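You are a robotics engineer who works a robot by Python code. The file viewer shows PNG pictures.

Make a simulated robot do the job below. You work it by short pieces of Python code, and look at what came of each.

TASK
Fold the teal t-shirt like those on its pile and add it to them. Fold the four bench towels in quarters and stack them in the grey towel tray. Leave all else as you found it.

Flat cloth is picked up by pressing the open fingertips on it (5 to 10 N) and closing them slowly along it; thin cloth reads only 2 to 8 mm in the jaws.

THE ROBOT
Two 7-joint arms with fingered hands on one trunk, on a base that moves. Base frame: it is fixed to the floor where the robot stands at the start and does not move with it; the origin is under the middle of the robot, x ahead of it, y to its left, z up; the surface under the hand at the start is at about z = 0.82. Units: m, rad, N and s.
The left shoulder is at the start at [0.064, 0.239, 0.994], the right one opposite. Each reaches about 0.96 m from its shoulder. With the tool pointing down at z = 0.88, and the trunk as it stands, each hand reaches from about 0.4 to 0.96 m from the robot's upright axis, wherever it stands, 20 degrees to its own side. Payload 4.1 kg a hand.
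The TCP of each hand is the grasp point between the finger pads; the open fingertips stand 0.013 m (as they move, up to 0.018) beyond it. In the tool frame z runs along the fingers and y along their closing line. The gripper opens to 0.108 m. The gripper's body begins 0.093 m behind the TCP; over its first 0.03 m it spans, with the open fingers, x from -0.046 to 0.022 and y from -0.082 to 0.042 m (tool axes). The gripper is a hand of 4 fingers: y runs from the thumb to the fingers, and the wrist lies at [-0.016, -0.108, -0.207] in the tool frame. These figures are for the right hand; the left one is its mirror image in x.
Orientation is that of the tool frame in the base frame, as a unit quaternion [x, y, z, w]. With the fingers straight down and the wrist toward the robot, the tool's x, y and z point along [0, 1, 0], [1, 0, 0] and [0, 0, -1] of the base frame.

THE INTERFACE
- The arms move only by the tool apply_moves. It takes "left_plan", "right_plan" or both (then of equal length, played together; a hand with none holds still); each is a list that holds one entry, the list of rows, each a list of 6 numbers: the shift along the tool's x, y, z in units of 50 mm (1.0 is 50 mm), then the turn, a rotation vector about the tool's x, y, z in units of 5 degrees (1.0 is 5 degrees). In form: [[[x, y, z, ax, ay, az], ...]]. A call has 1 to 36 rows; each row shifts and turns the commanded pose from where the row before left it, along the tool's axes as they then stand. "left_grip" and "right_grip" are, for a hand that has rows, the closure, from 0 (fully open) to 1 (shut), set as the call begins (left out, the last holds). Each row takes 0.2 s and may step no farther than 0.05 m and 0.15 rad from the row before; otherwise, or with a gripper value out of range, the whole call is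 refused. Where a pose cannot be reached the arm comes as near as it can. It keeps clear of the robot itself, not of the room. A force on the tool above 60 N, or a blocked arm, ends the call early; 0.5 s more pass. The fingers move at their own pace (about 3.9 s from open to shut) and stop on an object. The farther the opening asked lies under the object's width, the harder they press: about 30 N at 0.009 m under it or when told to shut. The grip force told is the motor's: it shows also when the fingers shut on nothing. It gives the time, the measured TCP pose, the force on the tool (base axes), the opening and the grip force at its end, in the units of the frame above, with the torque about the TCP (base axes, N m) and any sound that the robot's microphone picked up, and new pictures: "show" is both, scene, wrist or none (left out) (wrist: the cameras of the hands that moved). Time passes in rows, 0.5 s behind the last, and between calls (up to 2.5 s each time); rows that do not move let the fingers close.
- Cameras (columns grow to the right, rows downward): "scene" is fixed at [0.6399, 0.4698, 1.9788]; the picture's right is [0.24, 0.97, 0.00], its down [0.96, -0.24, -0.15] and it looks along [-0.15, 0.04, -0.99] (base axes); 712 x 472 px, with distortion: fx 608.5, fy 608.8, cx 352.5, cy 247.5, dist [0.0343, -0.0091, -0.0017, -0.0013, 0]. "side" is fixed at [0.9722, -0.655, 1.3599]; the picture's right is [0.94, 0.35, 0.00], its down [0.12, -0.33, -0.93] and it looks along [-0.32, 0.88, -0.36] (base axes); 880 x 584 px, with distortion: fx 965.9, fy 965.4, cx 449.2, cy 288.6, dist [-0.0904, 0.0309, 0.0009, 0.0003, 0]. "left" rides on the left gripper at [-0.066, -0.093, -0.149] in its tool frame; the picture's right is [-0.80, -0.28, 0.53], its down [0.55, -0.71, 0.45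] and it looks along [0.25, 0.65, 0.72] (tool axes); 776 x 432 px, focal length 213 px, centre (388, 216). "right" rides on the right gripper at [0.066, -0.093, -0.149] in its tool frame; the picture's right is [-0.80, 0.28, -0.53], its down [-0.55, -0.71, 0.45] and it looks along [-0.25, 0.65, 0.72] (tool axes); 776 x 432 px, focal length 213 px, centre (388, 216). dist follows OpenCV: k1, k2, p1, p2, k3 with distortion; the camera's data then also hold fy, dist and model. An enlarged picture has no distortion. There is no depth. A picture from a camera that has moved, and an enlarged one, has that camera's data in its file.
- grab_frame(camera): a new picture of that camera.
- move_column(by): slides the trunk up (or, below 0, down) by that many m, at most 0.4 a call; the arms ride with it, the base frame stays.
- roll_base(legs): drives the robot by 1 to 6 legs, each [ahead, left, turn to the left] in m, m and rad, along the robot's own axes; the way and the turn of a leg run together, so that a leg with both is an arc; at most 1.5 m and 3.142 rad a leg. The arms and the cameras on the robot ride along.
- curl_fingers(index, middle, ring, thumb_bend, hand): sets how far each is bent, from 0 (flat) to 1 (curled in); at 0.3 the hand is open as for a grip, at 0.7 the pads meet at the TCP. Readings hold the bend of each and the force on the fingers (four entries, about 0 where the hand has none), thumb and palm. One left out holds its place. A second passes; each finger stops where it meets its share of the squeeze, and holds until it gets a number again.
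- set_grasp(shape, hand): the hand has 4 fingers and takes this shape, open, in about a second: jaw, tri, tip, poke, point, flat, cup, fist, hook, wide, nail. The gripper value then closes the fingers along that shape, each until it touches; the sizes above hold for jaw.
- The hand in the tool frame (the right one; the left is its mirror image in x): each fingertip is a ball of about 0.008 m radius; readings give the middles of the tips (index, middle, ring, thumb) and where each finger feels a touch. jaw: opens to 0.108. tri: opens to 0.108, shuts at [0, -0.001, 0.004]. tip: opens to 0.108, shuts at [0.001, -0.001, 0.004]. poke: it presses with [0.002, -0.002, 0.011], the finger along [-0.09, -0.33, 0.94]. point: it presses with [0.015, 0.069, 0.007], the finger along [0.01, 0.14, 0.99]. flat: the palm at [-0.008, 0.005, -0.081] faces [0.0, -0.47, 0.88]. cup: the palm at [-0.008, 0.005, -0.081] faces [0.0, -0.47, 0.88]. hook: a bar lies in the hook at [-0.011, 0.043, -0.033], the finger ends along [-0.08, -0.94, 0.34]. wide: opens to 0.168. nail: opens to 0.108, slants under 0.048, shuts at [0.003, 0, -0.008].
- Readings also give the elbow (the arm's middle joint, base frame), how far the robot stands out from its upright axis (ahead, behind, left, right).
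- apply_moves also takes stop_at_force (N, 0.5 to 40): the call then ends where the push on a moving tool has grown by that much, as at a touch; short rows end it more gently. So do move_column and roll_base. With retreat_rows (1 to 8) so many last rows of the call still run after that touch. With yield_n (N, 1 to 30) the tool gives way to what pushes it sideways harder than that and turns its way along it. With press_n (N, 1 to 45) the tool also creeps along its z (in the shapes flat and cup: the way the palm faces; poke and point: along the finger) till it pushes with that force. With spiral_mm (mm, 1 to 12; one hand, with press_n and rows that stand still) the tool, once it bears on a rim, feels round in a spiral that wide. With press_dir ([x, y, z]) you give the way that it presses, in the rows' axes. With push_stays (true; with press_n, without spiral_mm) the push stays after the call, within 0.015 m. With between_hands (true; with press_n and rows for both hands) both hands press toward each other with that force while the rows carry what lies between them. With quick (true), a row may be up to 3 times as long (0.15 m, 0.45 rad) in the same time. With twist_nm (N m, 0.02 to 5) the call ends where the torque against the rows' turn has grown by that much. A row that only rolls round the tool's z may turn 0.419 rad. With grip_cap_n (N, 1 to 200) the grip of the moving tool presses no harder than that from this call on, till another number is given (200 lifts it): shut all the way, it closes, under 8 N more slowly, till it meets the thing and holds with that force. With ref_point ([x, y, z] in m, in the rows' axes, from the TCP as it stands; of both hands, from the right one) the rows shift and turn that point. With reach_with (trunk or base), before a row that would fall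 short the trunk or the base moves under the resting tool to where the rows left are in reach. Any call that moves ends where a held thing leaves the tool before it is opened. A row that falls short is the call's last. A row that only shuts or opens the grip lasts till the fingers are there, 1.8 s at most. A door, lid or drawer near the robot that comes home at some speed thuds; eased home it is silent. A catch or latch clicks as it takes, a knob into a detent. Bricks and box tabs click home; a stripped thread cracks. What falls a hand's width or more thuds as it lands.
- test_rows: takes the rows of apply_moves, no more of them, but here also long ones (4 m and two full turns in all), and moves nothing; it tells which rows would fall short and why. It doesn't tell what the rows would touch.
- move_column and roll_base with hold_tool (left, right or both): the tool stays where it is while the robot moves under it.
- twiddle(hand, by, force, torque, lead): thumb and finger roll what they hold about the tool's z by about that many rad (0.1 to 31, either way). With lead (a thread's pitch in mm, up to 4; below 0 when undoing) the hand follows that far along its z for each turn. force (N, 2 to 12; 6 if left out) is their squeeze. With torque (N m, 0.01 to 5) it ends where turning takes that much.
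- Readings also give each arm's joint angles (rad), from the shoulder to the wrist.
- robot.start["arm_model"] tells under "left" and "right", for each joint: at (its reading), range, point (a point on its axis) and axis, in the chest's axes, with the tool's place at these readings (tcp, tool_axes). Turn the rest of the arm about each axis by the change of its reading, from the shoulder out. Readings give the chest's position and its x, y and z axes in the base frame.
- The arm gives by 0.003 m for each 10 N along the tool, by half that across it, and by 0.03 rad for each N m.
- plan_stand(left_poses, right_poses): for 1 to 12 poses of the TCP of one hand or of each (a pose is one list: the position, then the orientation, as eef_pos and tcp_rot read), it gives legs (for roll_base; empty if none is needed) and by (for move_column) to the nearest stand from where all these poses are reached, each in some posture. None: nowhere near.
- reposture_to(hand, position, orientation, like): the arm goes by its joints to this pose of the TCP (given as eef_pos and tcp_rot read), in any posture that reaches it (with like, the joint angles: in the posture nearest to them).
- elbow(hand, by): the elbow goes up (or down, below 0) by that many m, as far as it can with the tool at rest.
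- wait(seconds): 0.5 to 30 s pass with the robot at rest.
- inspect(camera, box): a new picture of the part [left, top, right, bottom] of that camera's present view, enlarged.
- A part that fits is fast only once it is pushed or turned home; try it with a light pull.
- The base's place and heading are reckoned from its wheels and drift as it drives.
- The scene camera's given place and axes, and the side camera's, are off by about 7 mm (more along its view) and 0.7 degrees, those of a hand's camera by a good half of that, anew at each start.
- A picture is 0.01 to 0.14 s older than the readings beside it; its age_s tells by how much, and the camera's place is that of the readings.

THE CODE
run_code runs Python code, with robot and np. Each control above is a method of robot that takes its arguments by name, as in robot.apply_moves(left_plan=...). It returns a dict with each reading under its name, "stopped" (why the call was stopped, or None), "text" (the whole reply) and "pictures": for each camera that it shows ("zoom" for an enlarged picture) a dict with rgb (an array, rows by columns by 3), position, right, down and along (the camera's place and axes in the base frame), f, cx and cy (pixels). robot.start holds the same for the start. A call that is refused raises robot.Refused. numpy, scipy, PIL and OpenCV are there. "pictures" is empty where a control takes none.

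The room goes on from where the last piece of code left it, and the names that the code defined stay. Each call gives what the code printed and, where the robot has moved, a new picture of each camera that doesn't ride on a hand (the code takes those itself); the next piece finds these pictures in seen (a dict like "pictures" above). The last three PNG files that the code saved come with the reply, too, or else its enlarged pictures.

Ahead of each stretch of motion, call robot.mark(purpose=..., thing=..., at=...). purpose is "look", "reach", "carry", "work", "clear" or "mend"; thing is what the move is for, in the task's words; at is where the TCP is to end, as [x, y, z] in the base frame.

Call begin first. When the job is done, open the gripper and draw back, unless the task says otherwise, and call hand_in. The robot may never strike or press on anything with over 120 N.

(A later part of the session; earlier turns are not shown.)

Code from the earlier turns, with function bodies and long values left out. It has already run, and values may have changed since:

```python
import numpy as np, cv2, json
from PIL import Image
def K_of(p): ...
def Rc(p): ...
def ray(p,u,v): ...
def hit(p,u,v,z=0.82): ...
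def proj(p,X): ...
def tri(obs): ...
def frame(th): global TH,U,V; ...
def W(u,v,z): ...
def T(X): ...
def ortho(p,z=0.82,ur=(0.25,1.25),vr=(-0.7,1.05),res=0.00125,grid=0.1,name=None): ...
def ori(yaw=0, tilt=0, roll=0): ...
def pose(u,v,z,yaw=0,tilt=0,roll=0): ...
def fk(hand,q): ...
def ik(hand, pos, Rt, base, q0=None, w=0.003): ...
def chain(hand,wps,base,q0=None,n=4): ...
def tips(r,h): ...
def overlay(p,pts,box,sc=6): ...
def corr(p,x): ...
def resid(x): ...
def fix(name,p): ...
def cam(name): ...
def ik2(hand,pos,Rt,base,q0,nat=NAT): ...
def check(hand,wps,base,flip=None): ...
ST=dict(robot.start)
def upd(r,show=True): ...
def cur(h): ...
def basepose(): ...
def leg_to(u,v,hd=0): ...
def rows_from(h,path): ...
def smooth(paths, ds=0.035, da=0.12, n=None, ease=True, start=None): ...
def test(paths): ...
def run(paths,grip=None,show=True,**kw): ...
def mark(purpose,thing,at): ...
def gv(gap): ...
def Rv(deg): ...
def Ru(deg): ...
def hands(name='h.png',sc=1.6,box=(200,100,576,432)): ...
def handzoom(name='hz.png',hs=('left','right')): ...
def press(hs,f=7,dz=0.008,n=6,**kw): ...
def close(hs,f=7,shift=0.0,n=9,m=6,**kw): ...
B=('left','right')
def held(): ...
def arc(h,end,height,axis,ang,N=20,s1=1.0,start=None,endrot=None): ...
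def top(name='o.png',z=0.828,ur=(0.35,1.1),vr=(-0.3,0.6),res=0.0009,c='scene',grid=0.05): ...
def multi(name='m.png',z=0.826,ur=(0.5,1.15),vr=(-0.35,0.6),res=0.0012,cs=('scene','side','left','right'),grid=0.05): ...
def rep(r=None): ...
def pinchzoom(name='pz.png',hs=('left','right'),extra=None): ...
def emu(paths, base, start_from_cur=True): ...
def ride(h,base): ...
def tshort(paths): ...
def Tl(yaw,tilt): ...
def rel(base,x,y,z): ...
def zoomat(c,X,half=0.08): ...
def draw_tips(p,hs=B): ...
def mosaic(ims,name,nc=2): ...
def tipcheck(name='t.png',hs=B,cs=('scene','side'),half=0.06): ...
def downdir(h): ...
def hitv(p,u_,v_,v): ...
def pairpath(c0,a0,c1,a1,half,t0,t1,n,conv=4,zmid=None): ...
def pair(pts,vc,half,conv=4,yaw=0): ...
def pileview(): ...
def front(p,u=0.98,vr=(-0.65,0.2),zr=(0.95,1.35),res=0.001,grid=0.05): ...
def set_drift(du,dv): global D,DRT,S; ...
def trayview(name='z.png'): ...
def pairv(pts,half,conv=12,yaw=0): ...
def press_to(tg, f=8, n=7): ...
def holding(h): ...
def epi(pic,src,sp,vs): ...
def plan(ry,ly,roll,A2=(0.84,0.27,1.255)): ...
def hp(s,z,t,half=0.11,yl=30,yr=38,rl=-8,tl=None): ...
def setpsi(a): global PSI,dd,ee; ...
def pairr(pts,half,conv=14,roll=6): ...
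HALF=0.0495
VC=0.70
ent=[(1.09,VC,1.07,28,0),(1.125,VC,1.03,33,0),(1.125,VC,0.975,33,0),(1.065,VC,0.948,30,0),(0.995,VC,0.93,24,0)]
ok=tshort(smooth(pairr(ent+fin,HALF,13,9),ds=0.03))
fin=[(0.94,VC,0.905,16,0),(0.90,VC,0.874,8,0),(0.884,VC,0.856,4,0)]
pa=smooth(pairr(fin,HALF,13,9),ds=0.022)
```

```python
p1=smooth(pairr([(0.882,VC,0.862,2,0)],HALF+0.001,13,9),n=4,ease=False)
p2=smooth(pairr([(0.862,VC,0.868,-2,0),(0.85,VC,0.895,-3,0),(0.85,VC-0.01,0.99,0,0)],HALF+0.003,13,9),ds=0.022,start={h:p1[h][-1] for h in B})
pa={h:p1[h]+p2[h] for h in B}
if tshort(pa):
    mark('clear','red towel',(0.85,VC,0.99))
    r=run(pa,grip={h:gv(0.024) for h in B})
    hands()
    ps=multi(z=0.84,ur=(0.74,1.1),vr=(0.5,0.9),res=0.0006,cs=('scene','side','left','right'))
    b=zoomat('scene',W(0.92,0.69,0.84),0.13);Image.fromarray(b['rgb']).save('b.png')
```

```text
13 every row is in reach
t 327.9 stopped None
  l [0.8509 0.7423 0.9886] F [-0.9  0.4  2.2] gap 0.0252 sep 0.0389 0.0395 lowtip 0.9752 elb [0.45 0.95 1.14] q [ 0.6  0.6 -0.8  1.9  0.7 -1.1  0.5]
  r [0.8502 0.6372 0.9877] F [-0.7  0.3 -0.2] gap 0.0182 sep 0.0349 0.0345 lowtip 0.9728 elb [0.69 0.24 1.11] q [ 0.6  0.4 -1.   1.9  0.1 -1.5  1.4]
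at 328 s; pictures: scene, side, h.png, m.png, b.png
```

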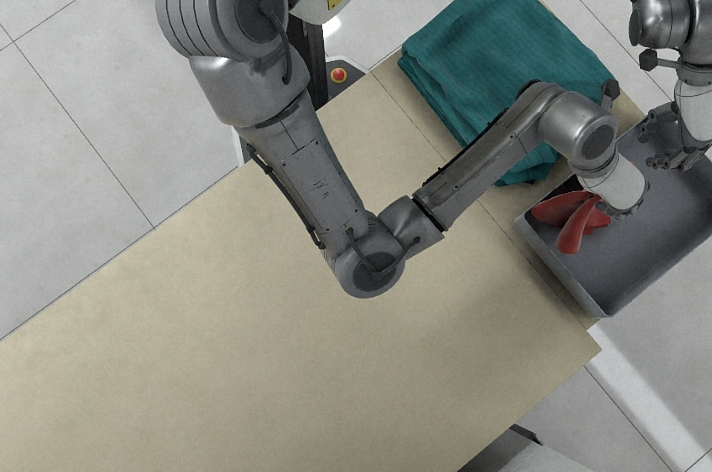

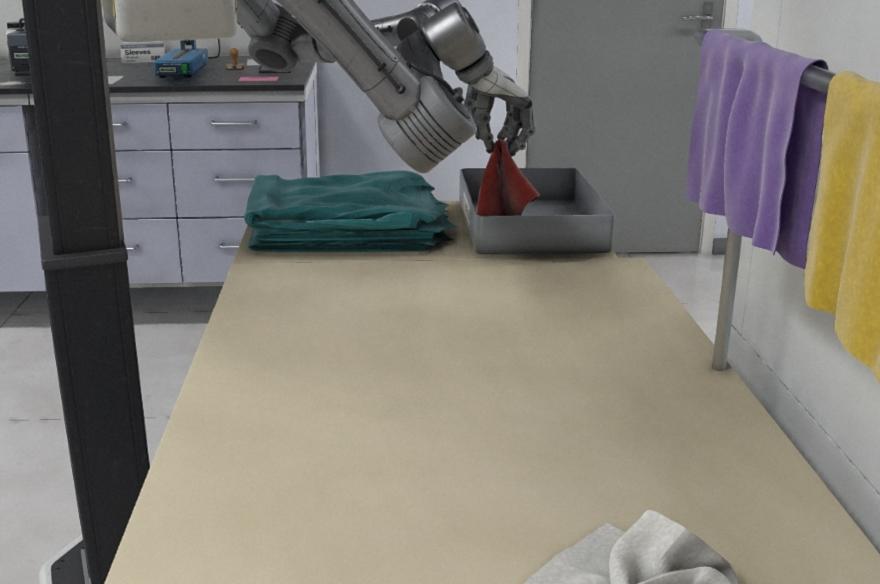

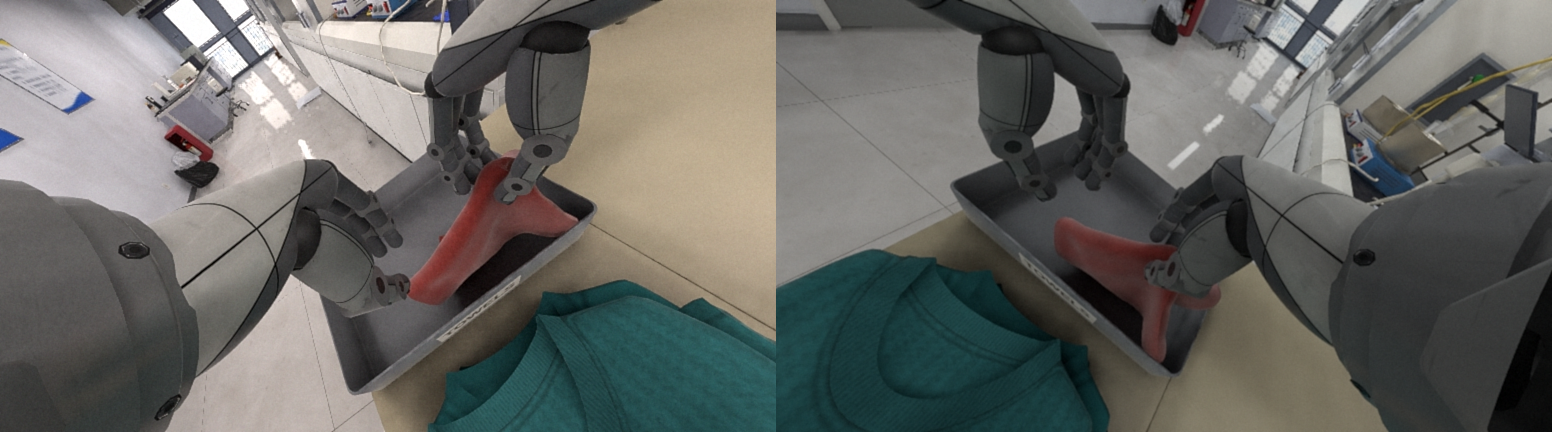

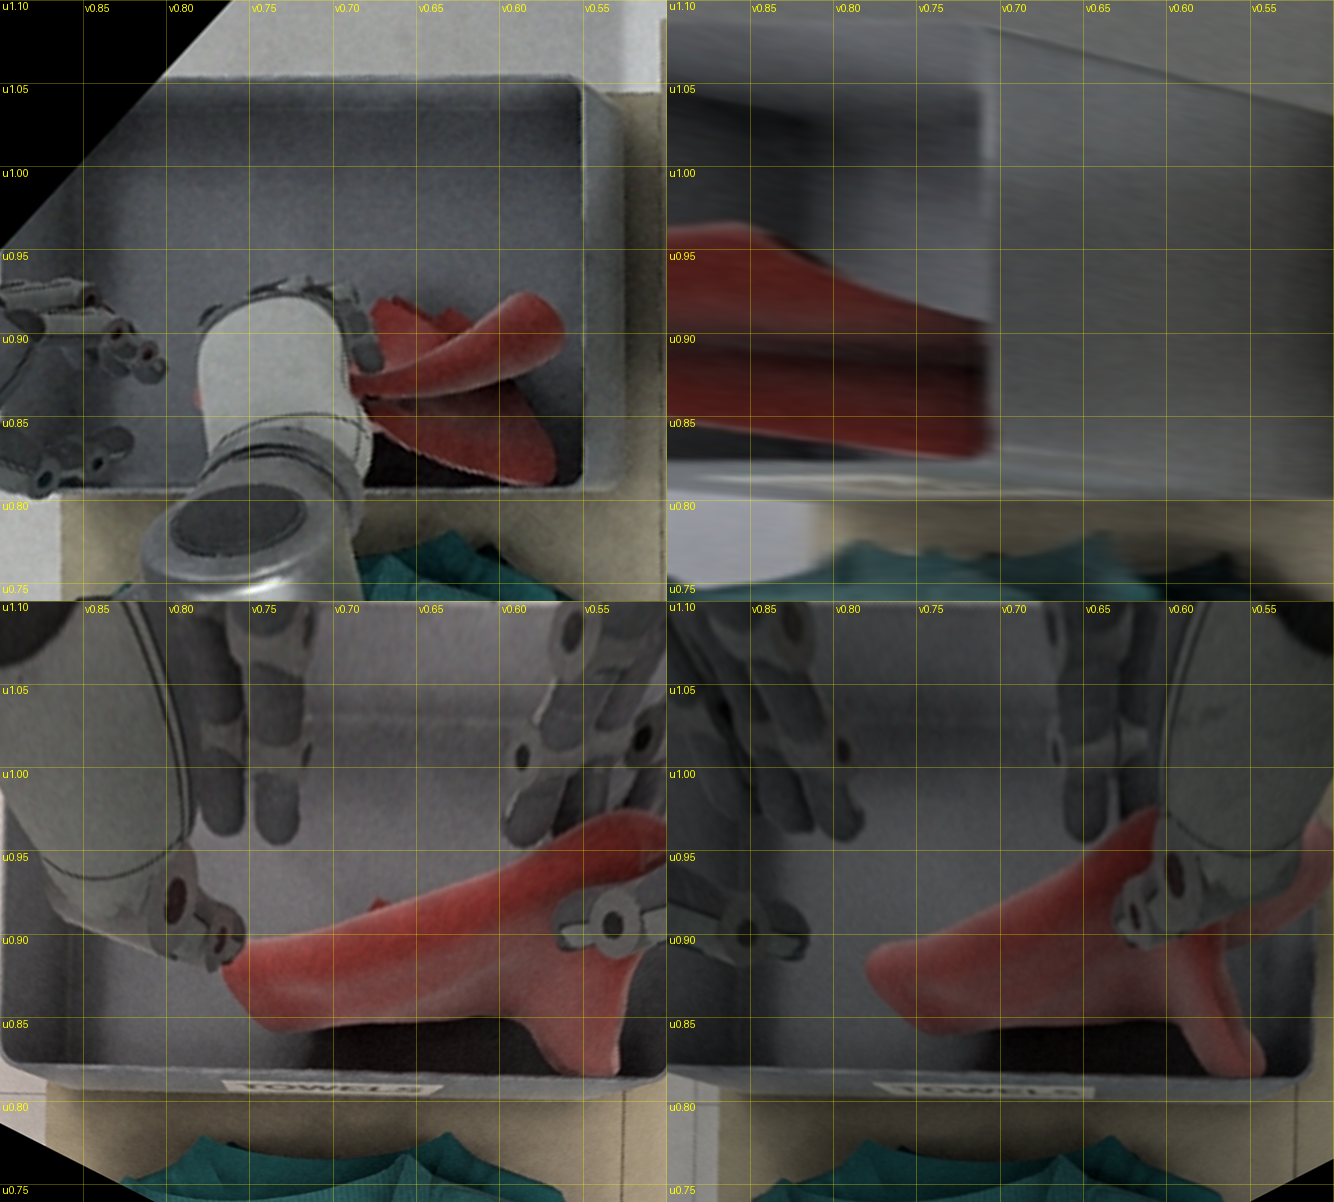

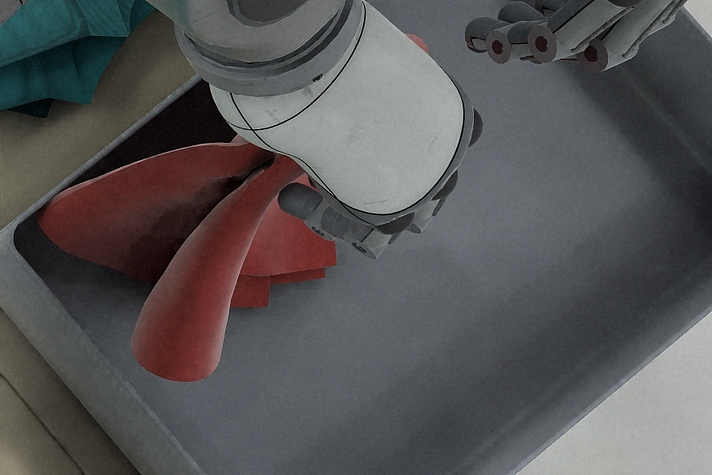

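```python
zl=robot.inspect(camera='left',box=[350,130,610,330])['pictures']['zoom'];zr=robot.inspect(camera='right',box=[220,170,480,380])['pictures']['zoom']
mosaic([Image.fromarray(zl['rgb']),Image.fromarray(zr['rgb'])],'z2.png')
zs=zoomat('side',W(0.86,0.66,0.94),0.08);Image.fromarray(zs['rgb']).save('zs.png')
print(ST['right_grip_force'],ST['right_finger forces'])
```

```text
0.5 [0.0, 0.1, 0.0, 0.0, 0.1, 0.0]
at 328 s; pictures: z2.png, zs.png
```

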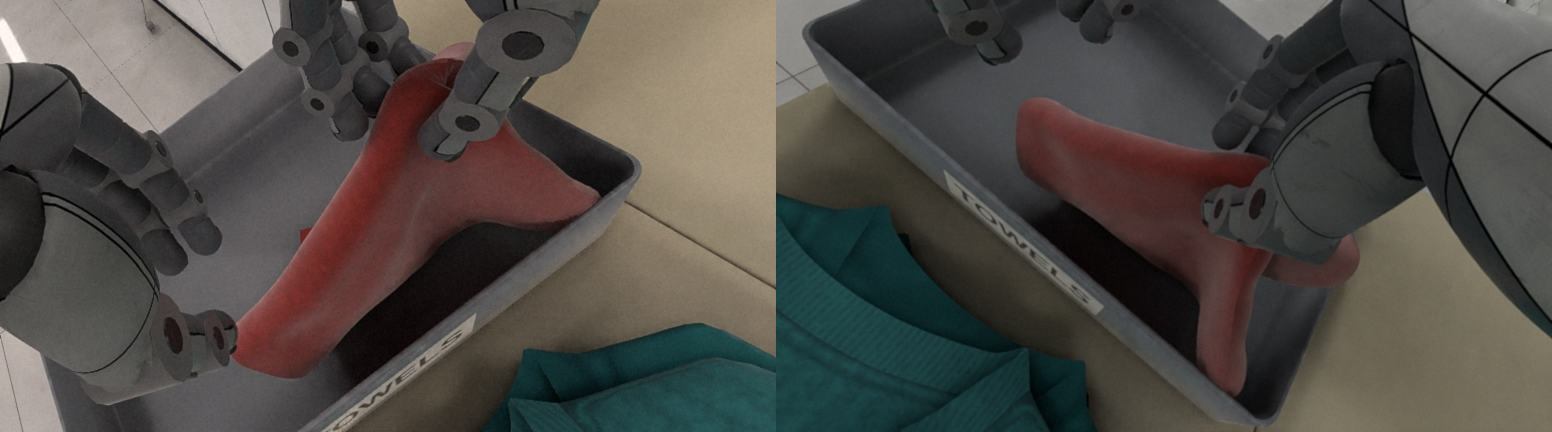

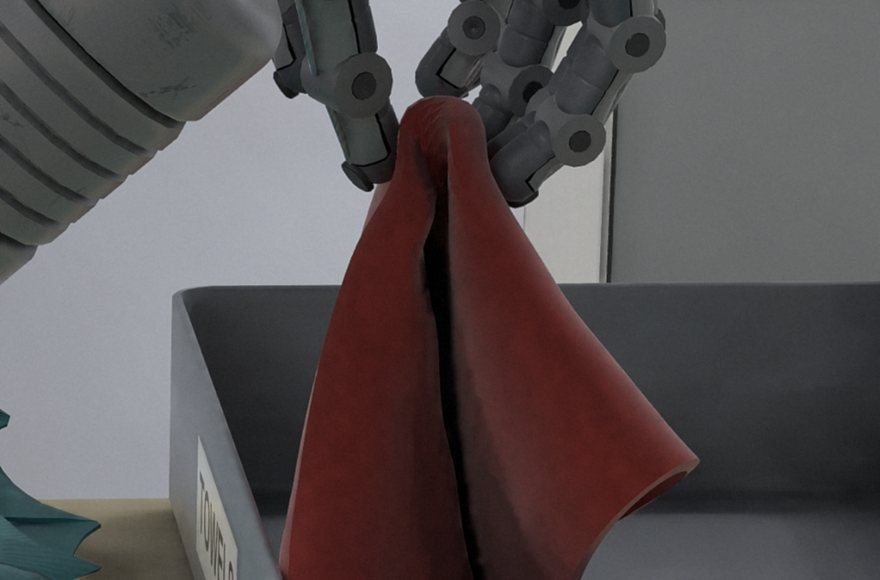

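```python
for a_,b_ in (((240,325),(262,98)),((236,358),(243,112)),((300,376),(246,172))):
    X,res=tri([(zl,*a_),(zr,*b_)]);print(np.round(T(X),3),res)
def hitu(p,x,y,u):
    r=ray(p,x,y);o=np.array(p['position']);return T(o+r*(u-o@U)/(r@U))
for q in ((262,98),(310,122),(370,142),(440,152),(490,157)): print('R',np.round(hitu(zr,*q,0.858),3))
for q in ((245,315),(300,250),(350,180),(380,110),(430,62)): print('L',np.round(hitu(zl,*q,0.858),3))
print(np.round([T(x) for x in tips(ST,'right')],3))
```

```text
[0.849 0.742 0.929] [0.0005 0.0005]
[0.853 0.758 0.889] [0.0005 0.0005]
[0.833 0.736 0.865] [0.0024 0.0024]
R [0.858 0.749 0.911]
R [0.858 0.716 0.926]
R [0.858 0.682 0.95 ]
R [0.858 0.652 0.982]
R [0.858 0.636 1.002]
L [0.858 0.738 0.914]
L [0.858 0.695 0.933]
L [0.858 0.659 0.957]
L [0.858 0.637 0.987]
L [0.858 0.61  0.992]
[[0.866 0.65  0.984]
 [0.87  0.632 0.981]
 [0.869 0.615 0.983]
 [0.835 0.633 0.984]]
at 328 s; pictures: none, as the robot has not moved
```

```python
pr,Rr=cur('right')
pl=smooth({'left':[((0.856,0.748,0.975),ori(-8,0,-20)),((0.856,0.73,0.945),ori(-5,0,-25)),((0.856,0.711,0.906),ori(-5,0,-25))]},n=9)
pa={'left':pl['left'],'right':[(pr,Rr)]*9}
if tshort(pa):
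    mark('mend','red towel',(0.856,0.711,0.906))
    r=run(pa,grip={'left':gv(0.05),'right':1.0})
    hands()
    zs=zoomat('side',W(0.86,0.66,0.94),0.09);Image.fromarray(zs['rgb']).save('zs.png')
```

```text
9 every row is in reach
t 330.3 stopped None
  l [0.856  0.711  0.9066] F [-0.1  1.6  2.8] gap 0.0499 sep 0.0651 0.0658 lowtip 0.8875 elb [0.42 0.91 1.09] q [ 0.5  0.5 -0.7  1.7  0.7 -0.9  0.6]
  r [0.8503 0.637  0.9877] F [-0.8  0.2 -0.3] gap 0.0096 sep 0.0186 0.0194 lowtip 0.9740 elb [0.69 0.24 1.11] q [ 0.6  0.4 -1.   1.9  0.1 -1.5  1.4]
at 330 s; pictures: scene, side, h.png, zs.png
```

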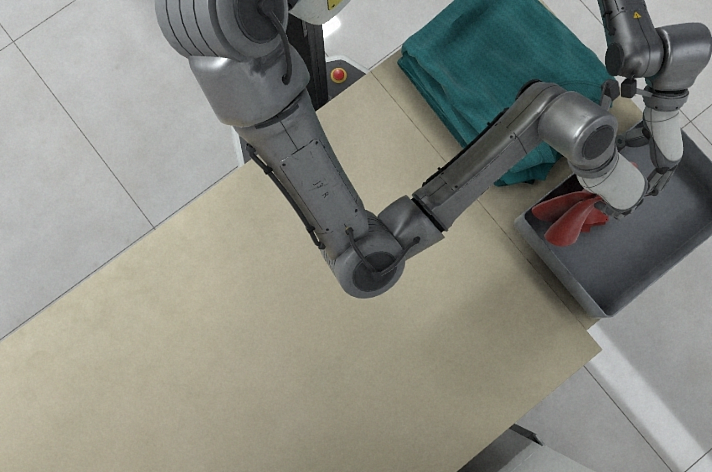

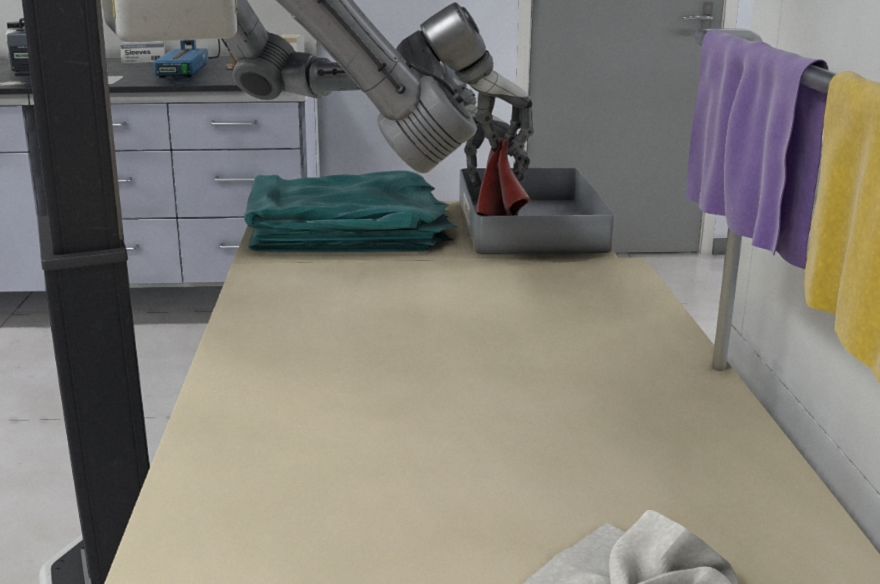

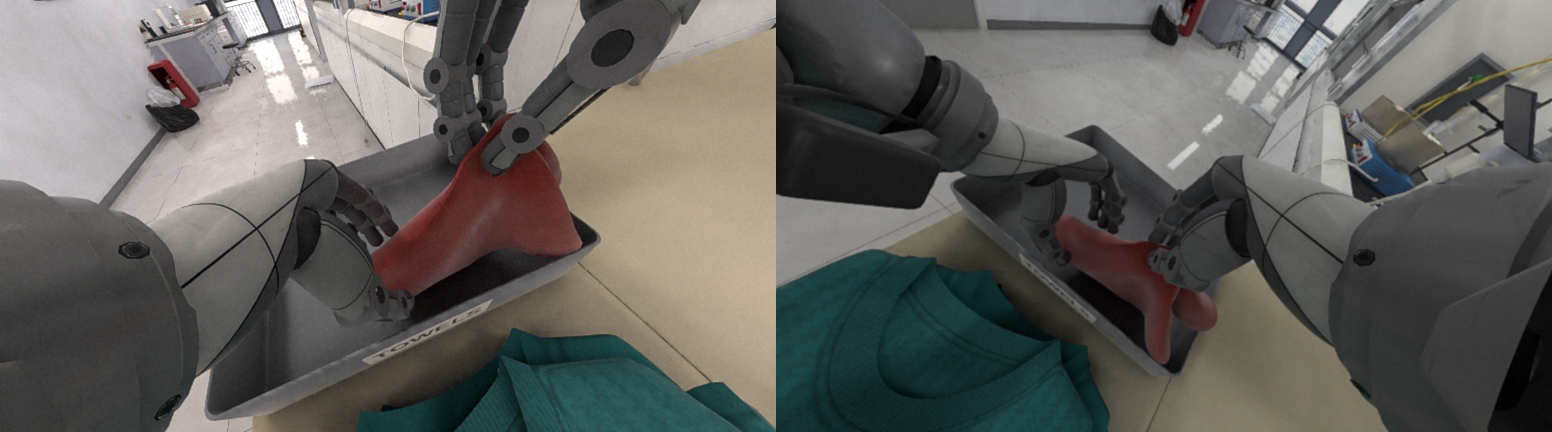

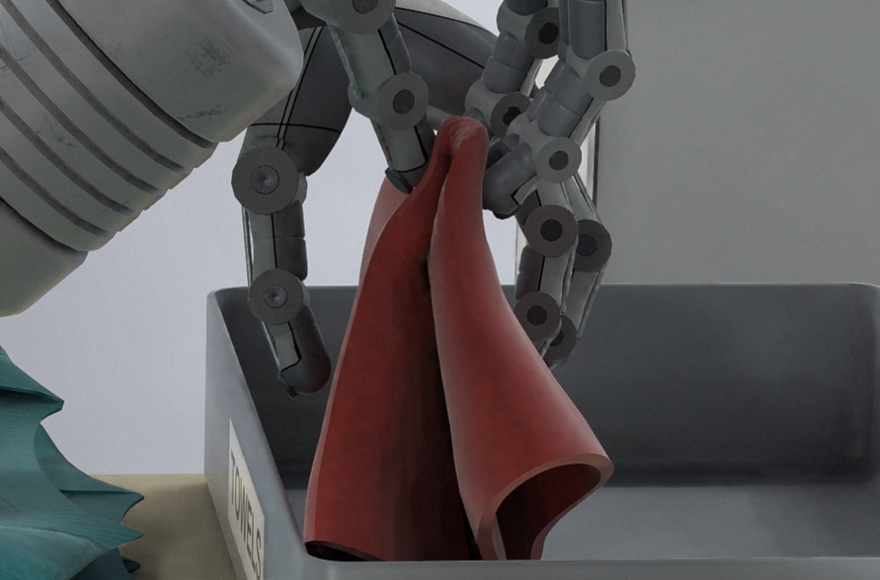

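```python
r=upd(robot.apply_moves(left_plan=[[[0]*6]],left_grip=1.0))
d=np.linalg.norm(cur('left')[0]-cur('right')[0]);print(d)
HALF=0.055
w=pairr([(1.0,VC,1.065,20,0),(1.09,VC,1.06,28,0)],HALF,12,9)
wp={'left':[((0.885,0.745,0.985),ori(-9,6,-16))]+w['left'],'right':[((0.885,0.642,1.02),ori(12,6,9))]+w['right']}
pa=smooth(wp,ds=0.03)
print(np.round([np.linalg.norm(a[0]-b[0]) for a,b in zip(pa['left'],pa['right'])],3))
if holding('left') and tshort(pa):
    mark('mend','red towel',wp['left'][-1][0])
    r=run(pa)
    hands()
    zs=zoomat('side',W(1.07,0.70,0.99),0.13);Image.fromarray(zs['rgb']).save('zs.png')
```

```text
t 333.4 stopped None
  l [0.8562 0.7111 0.9067] F [0.  1.1 3.3] gap 0.0 sep 0.0191 0.0206 lowtip 0.8865 elb [0.42 0.91 1.09] q [ 0.5  0.5 -0.7  1.7  0.7 -0.9  0.6]
  r [0.8503 0.6371 0.9875] F [-0.9  0.7 -0.7] gap 0.007 sep 0.0173 0.0202 lowtip 0.9744 elb [0.69 0.24 1.11] q [ 0.6  0.4 -1.   1.9  0.1 -1.5  1.4]
0.10970259796376762
[0.108 0.107 0.109 0.109 0.108 0.109 0.109 0.11  0.11  0.11  0.11  0.11
 0.11 ]
13 every row is in reach
t 336.5 stopped None
  l [1.0914 0.7544 1.0593] F [ 1.4 -7.2  0.4] gap 0.0 sep 0.0187 0.0182 lowtip 1.0427 elb [0.57 0.88 1.18] q [ 0.9  0.4 -0.7  1.2  0.8 -0.5  0.2]
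  r [1.089  0.6476 1.0625] F [-1.5  7.1  0.4] gap 0.0003 sep 0.0133 0.0169 lowtip 1.0519 elb [0.75 0.26 1.16] q [ 0.8  0.4 -1.   1.4 -0.2 -0.9  1.4]
at 337 s; pictures: scene, side, h.png, zs.png
```

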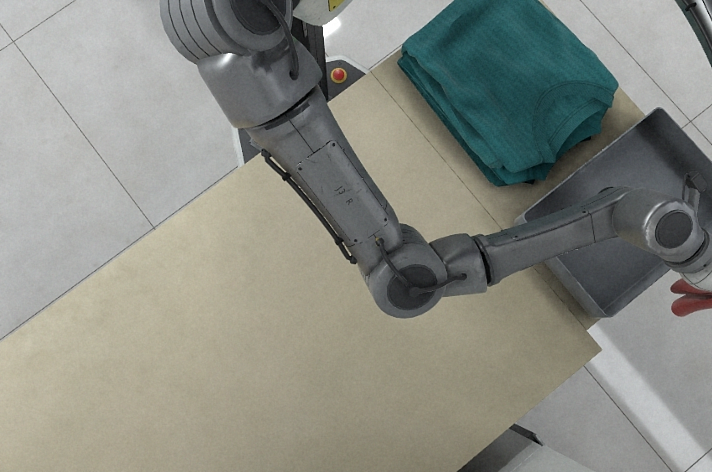

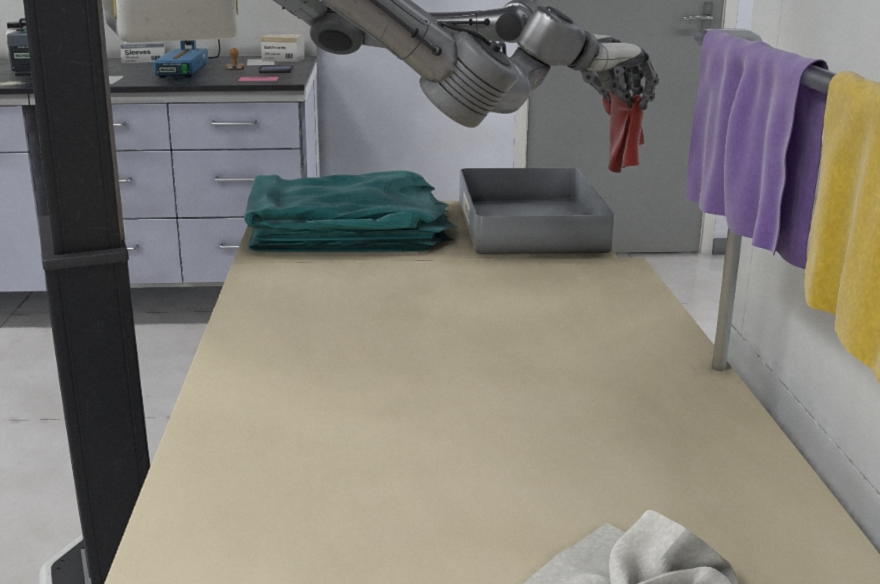

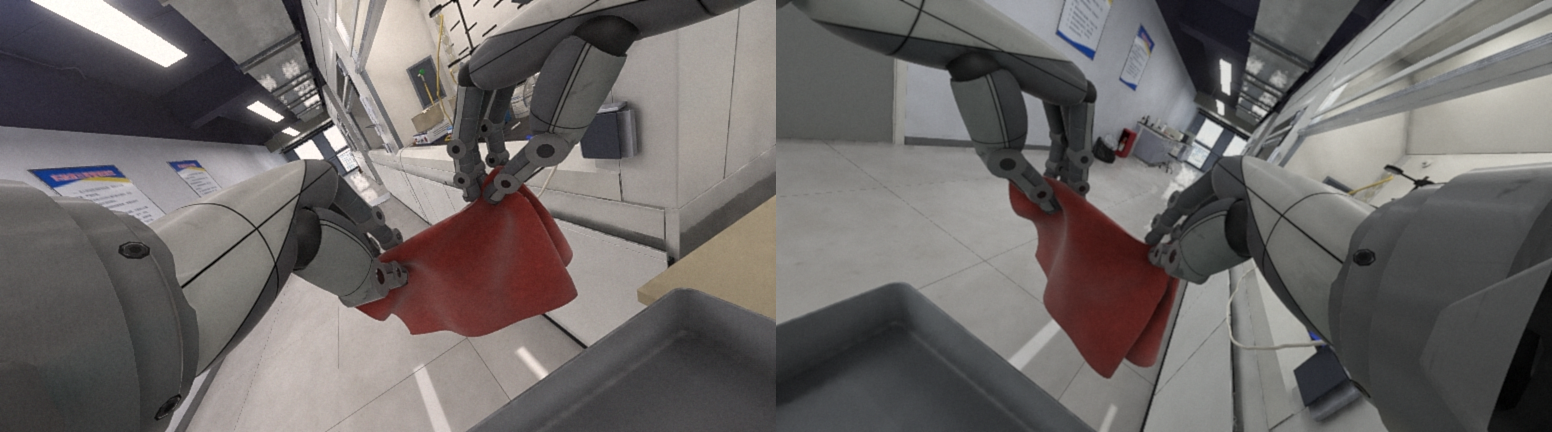

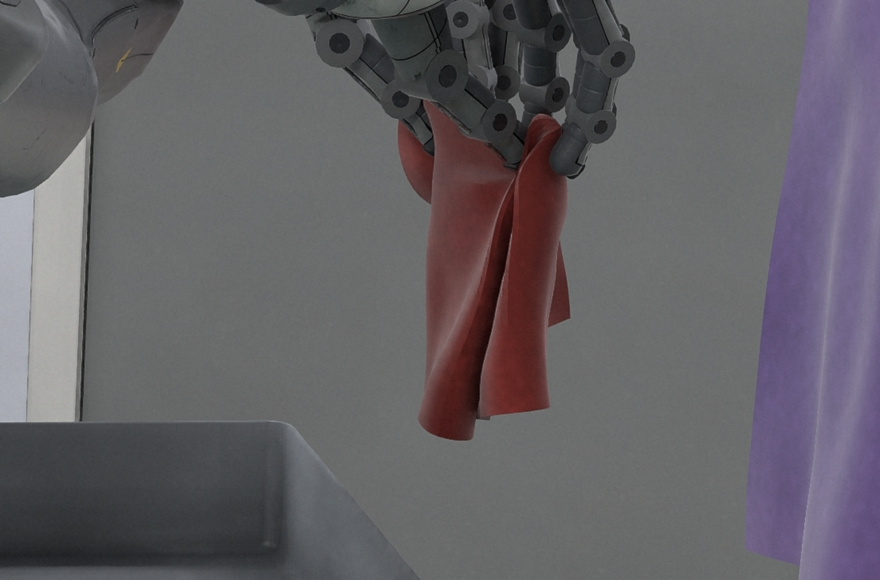

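```python
HALF=0.0525
way=[(1.105,VC,1.02,31,0),(1.10,VC,0.975,32,0),(1.06,VC,0.95,30,0),(0.995,VC,0.93,24,0),(0.94,VC,0.905,17,0),(0.90,VC,0.876,10,0),(0.884,VC,0.86,8,0)]
pa=smooth(pairr(way,HALF,12,9),ds=0.025)
if tshort(pa):
    mark('carry','red towel',(0.884,VC,0.86))
    r=run(pa)
    hands()
    ps=multi(z=0.84,ur=(0.74,1.1),vr=(0.5,0.9),res=0.0006,cs=('scene','left','right'))
```

```text
16 every row is in reach
t 340.9 stopped None
  l [0.8837 0.7528 0.861 ] F [ 1.6 -6.3  2.9] gap 0.0 sep 0.0192 0.0187 lowtip 0.8467 elb [0.42 0.88 1.08] q [ 0.4  0.4 -0.7  1.5  0.5 -0.7  0.3]
  r [0.8861 0.6483 0.8628] F [1.6 7.3 9.9] gap 0.0005 sep 0.0142 0.0147 lowtip 0.8494 elb [0.64 0.26 1.07] q [ 0.5  0.3 -1.1  1.5 -0.2 -1.1  1.5]
at 341 s; pictures: scene, side, h.png, m.png
```

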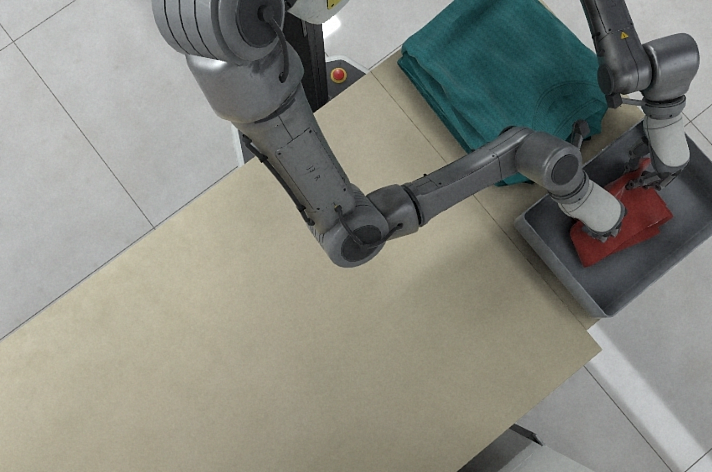

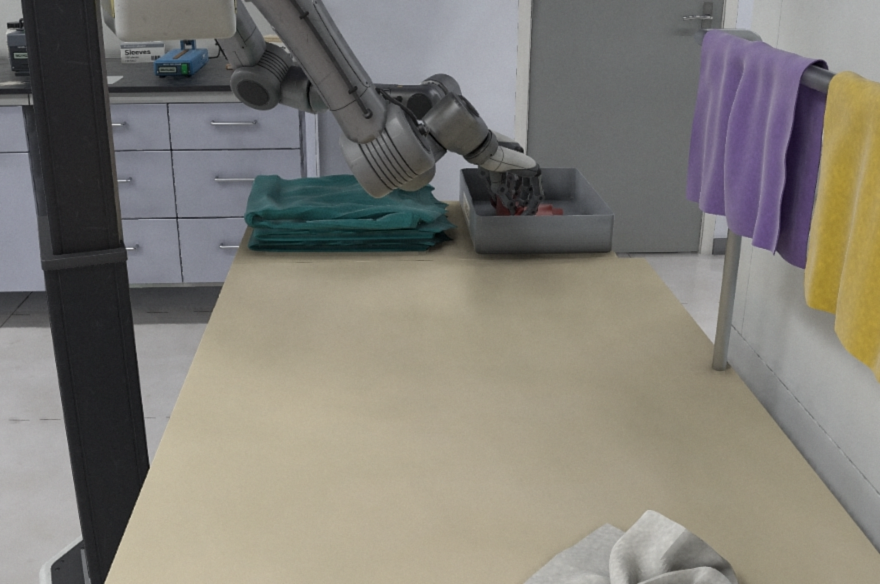

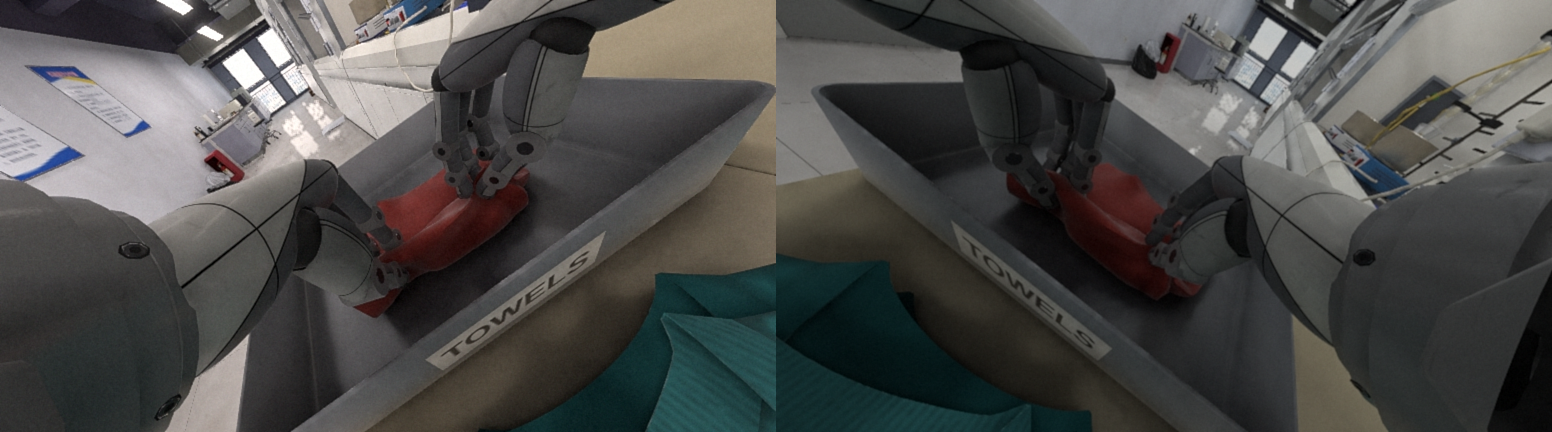

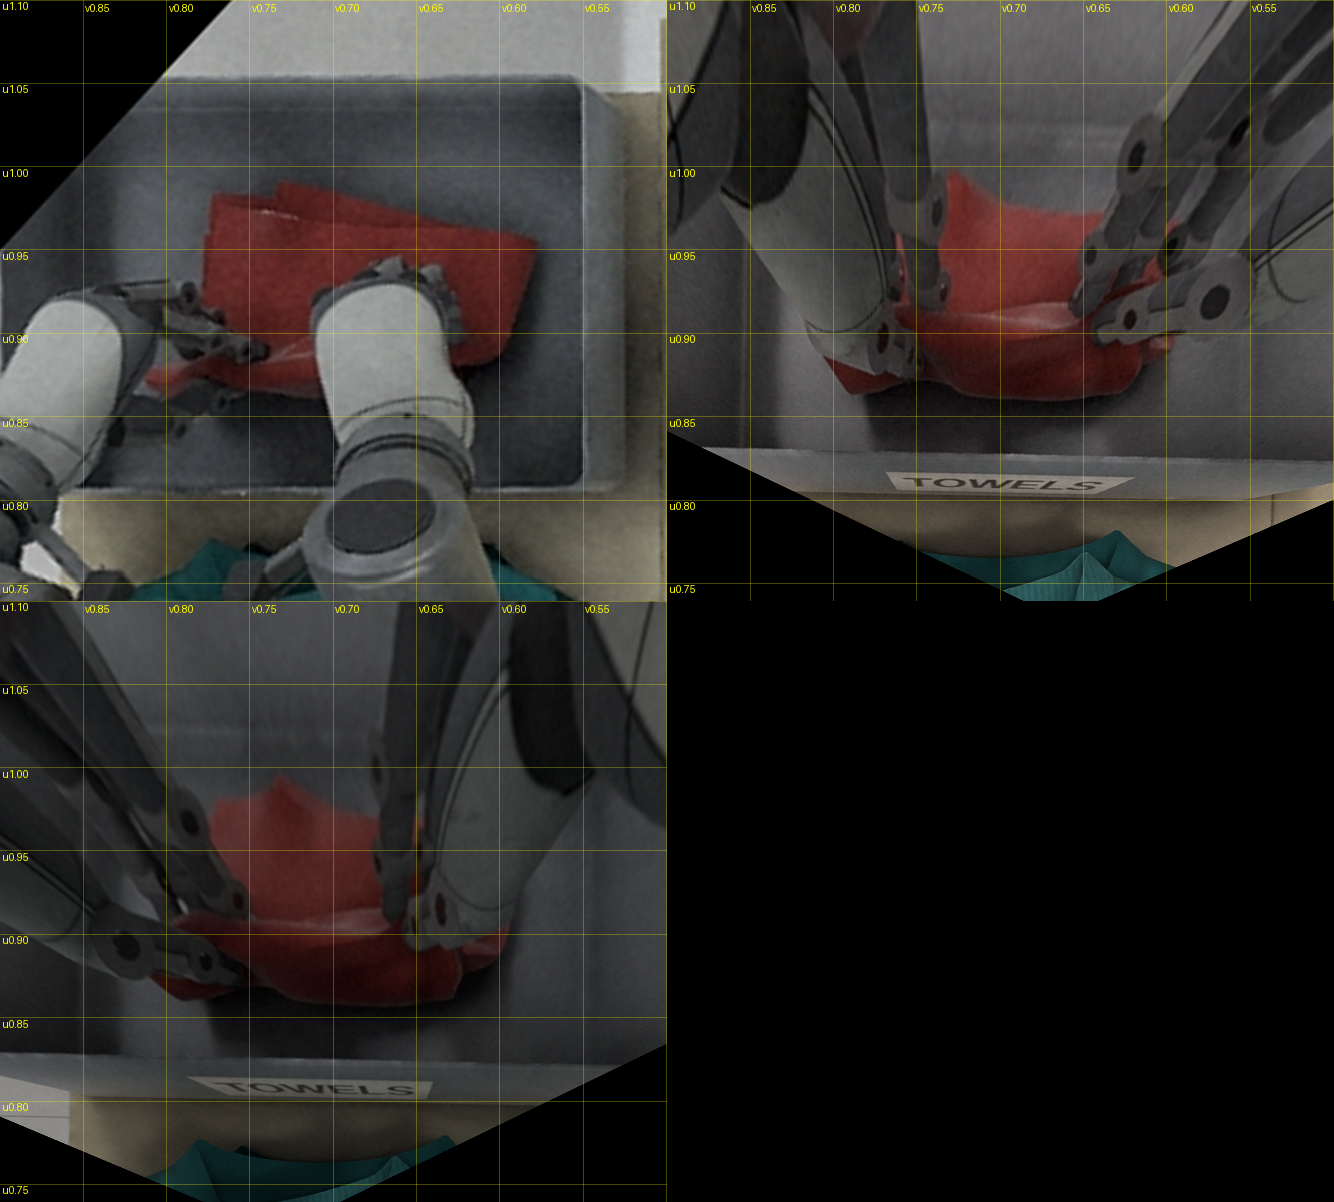

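```python
p1=smooth(pairr([(0.883,VC,0.867,4,0),(0.876,VC,0.869,-2,0)],HALF,12,9),n=10,ease=False)
if tshort(p1):
    mark('clear','red towel',(0.876,VC,0.869))
    r=run(p1,grip={h:gv(0.055) for h in B})
    hands()
    ps=multi(z=0.84,ur=(0.74,1.1),vr=(0.5,0.9),res=0.0006,cs=('scene','left','right'))
    zs=zoomat('side',W(0.90,0.70,0.9),0.11);Image.fromarray(zs['rgb']).save('zs.png')
```

```text
10 every row is in reach
t 343.4 stopped None
  l [0.8752 0.7541 0.868 ] F [0.5 0.1 2.1] gap 0.0549 sep 0.0705 0.0706 lowtip 0.8530 elb [0.45 0.89 1.1 ] q [ 0.5  0.4 -0.7  1.5  0.6 -1.   0.3]
  r [0.8751 0.6446 0.8641] F [ 0.3 -1.5 -1. ] gap 0.0559 sep 0.0713 0.0699 lowtip 0.8493 elb [0.65 0.27 1.08] q [ 0.5  0.3 -1.   1.5  0.1 -1.2  1.4]
at 343 s; pictures: scene, side, h.png, m.png, zs.png
```

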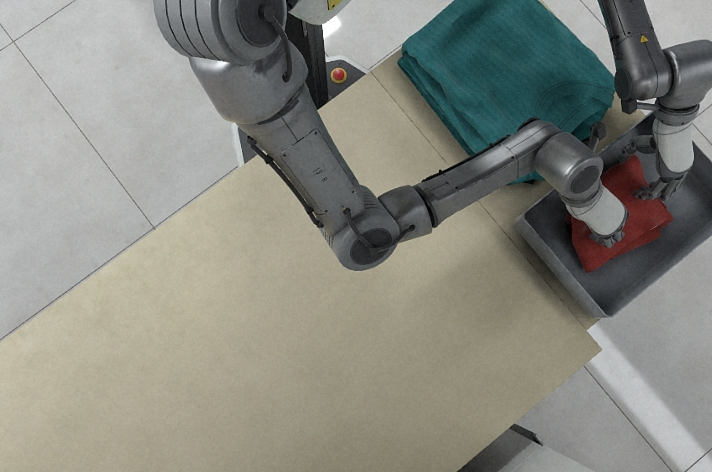

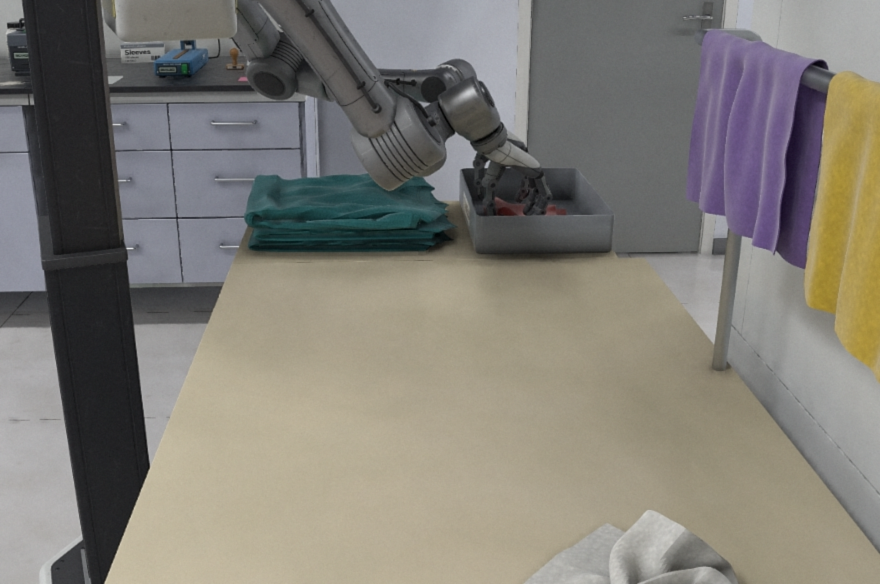

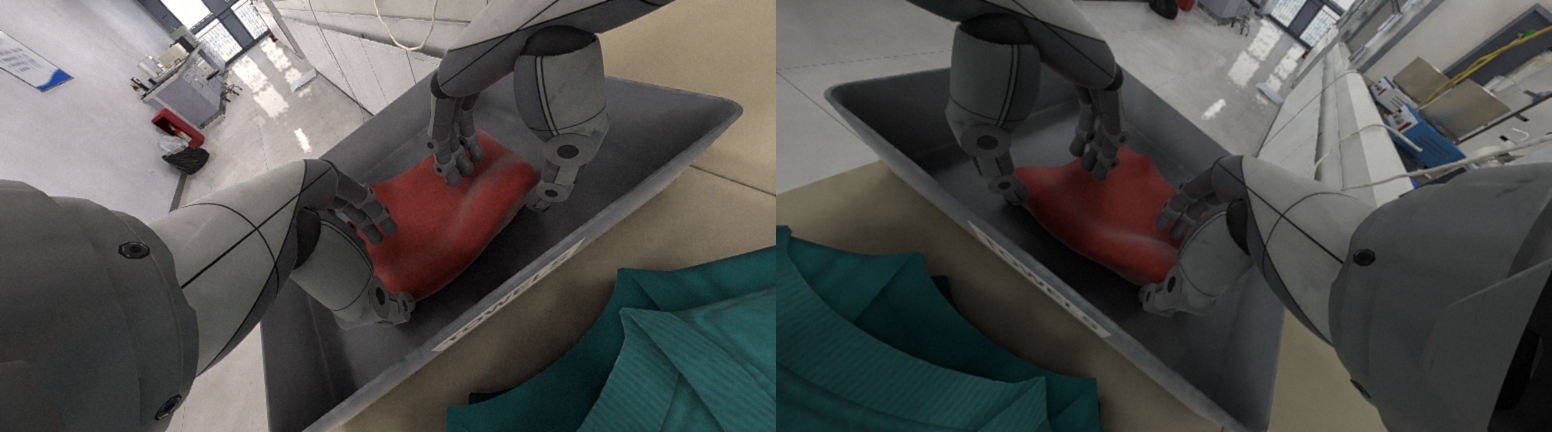

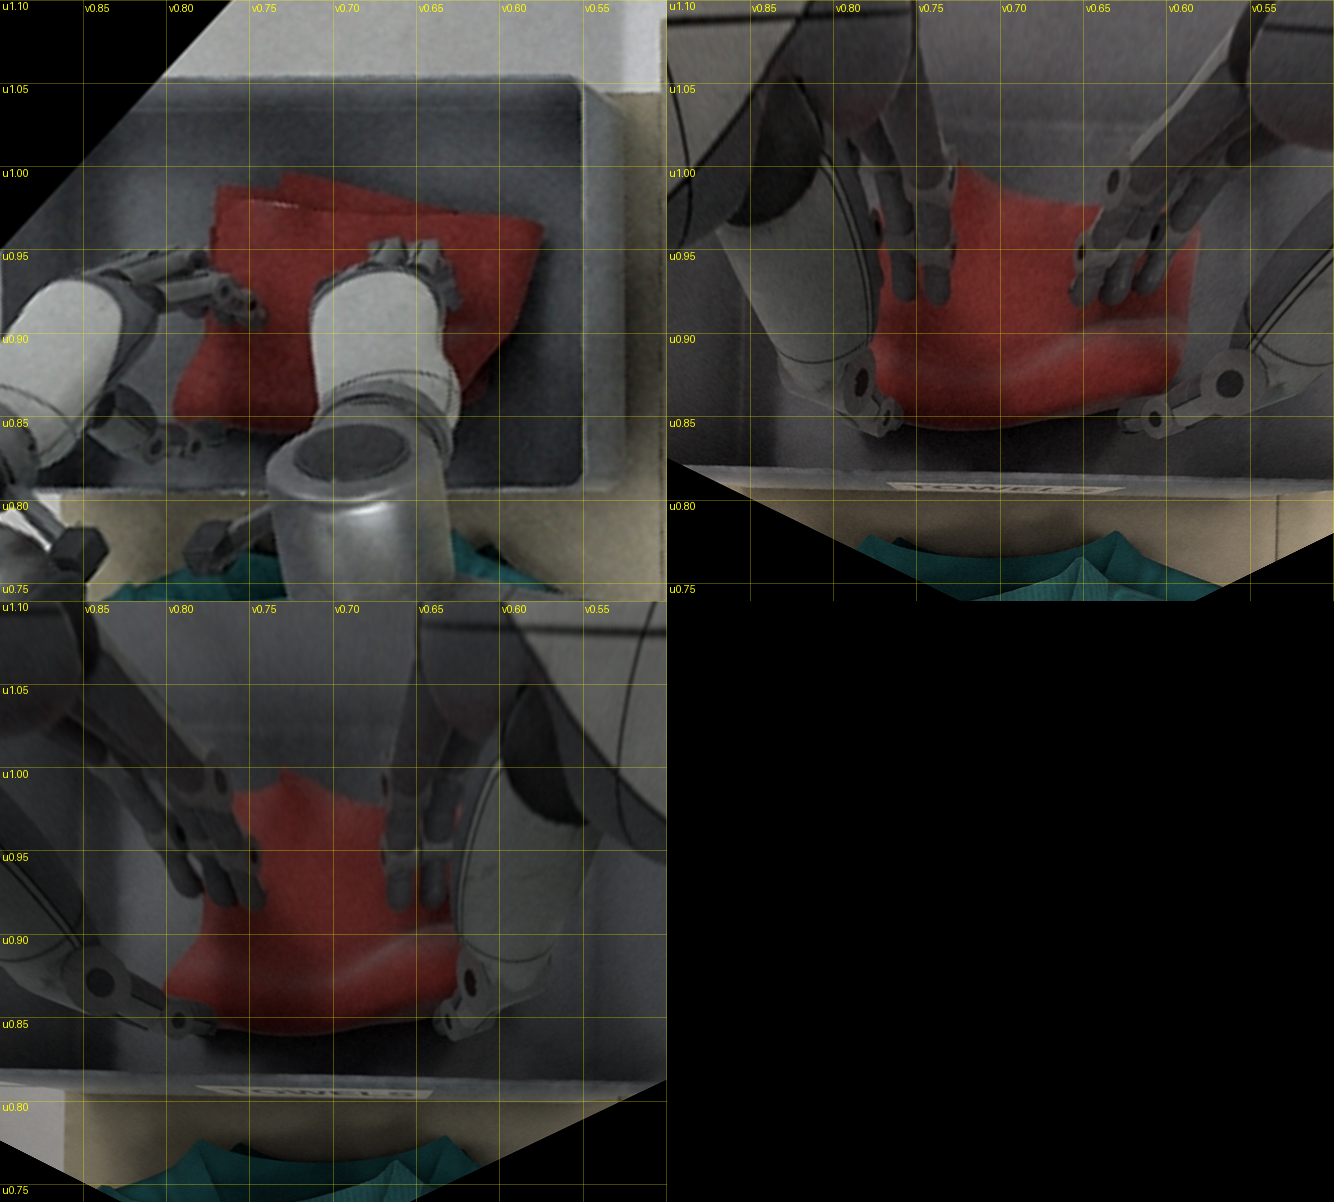

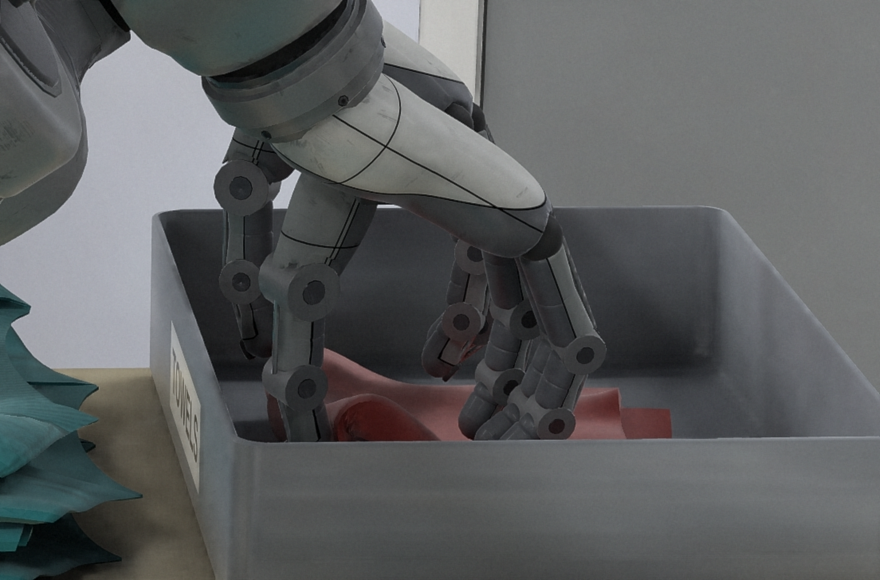

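```python
z1=fix('side',robot.inspect(camera='side',box=[640,10,880,290])['pictures']['zoom']);Image.fromarray(z1['rgb']).save('z1.png')
z2=fix('side',robot.inspect(camera='side',box=[700,180,880,400])['pictures']['zoom']);Image.fromarray(z2['rgb']).save('z2.png')
print(z1['rgb'].shape,T(z1['position']))
```

```text
(580, 880, 3) [ 0.6435 -1.0188  1.3521]
at 343 s; pictures: z1.png, z2.png
```

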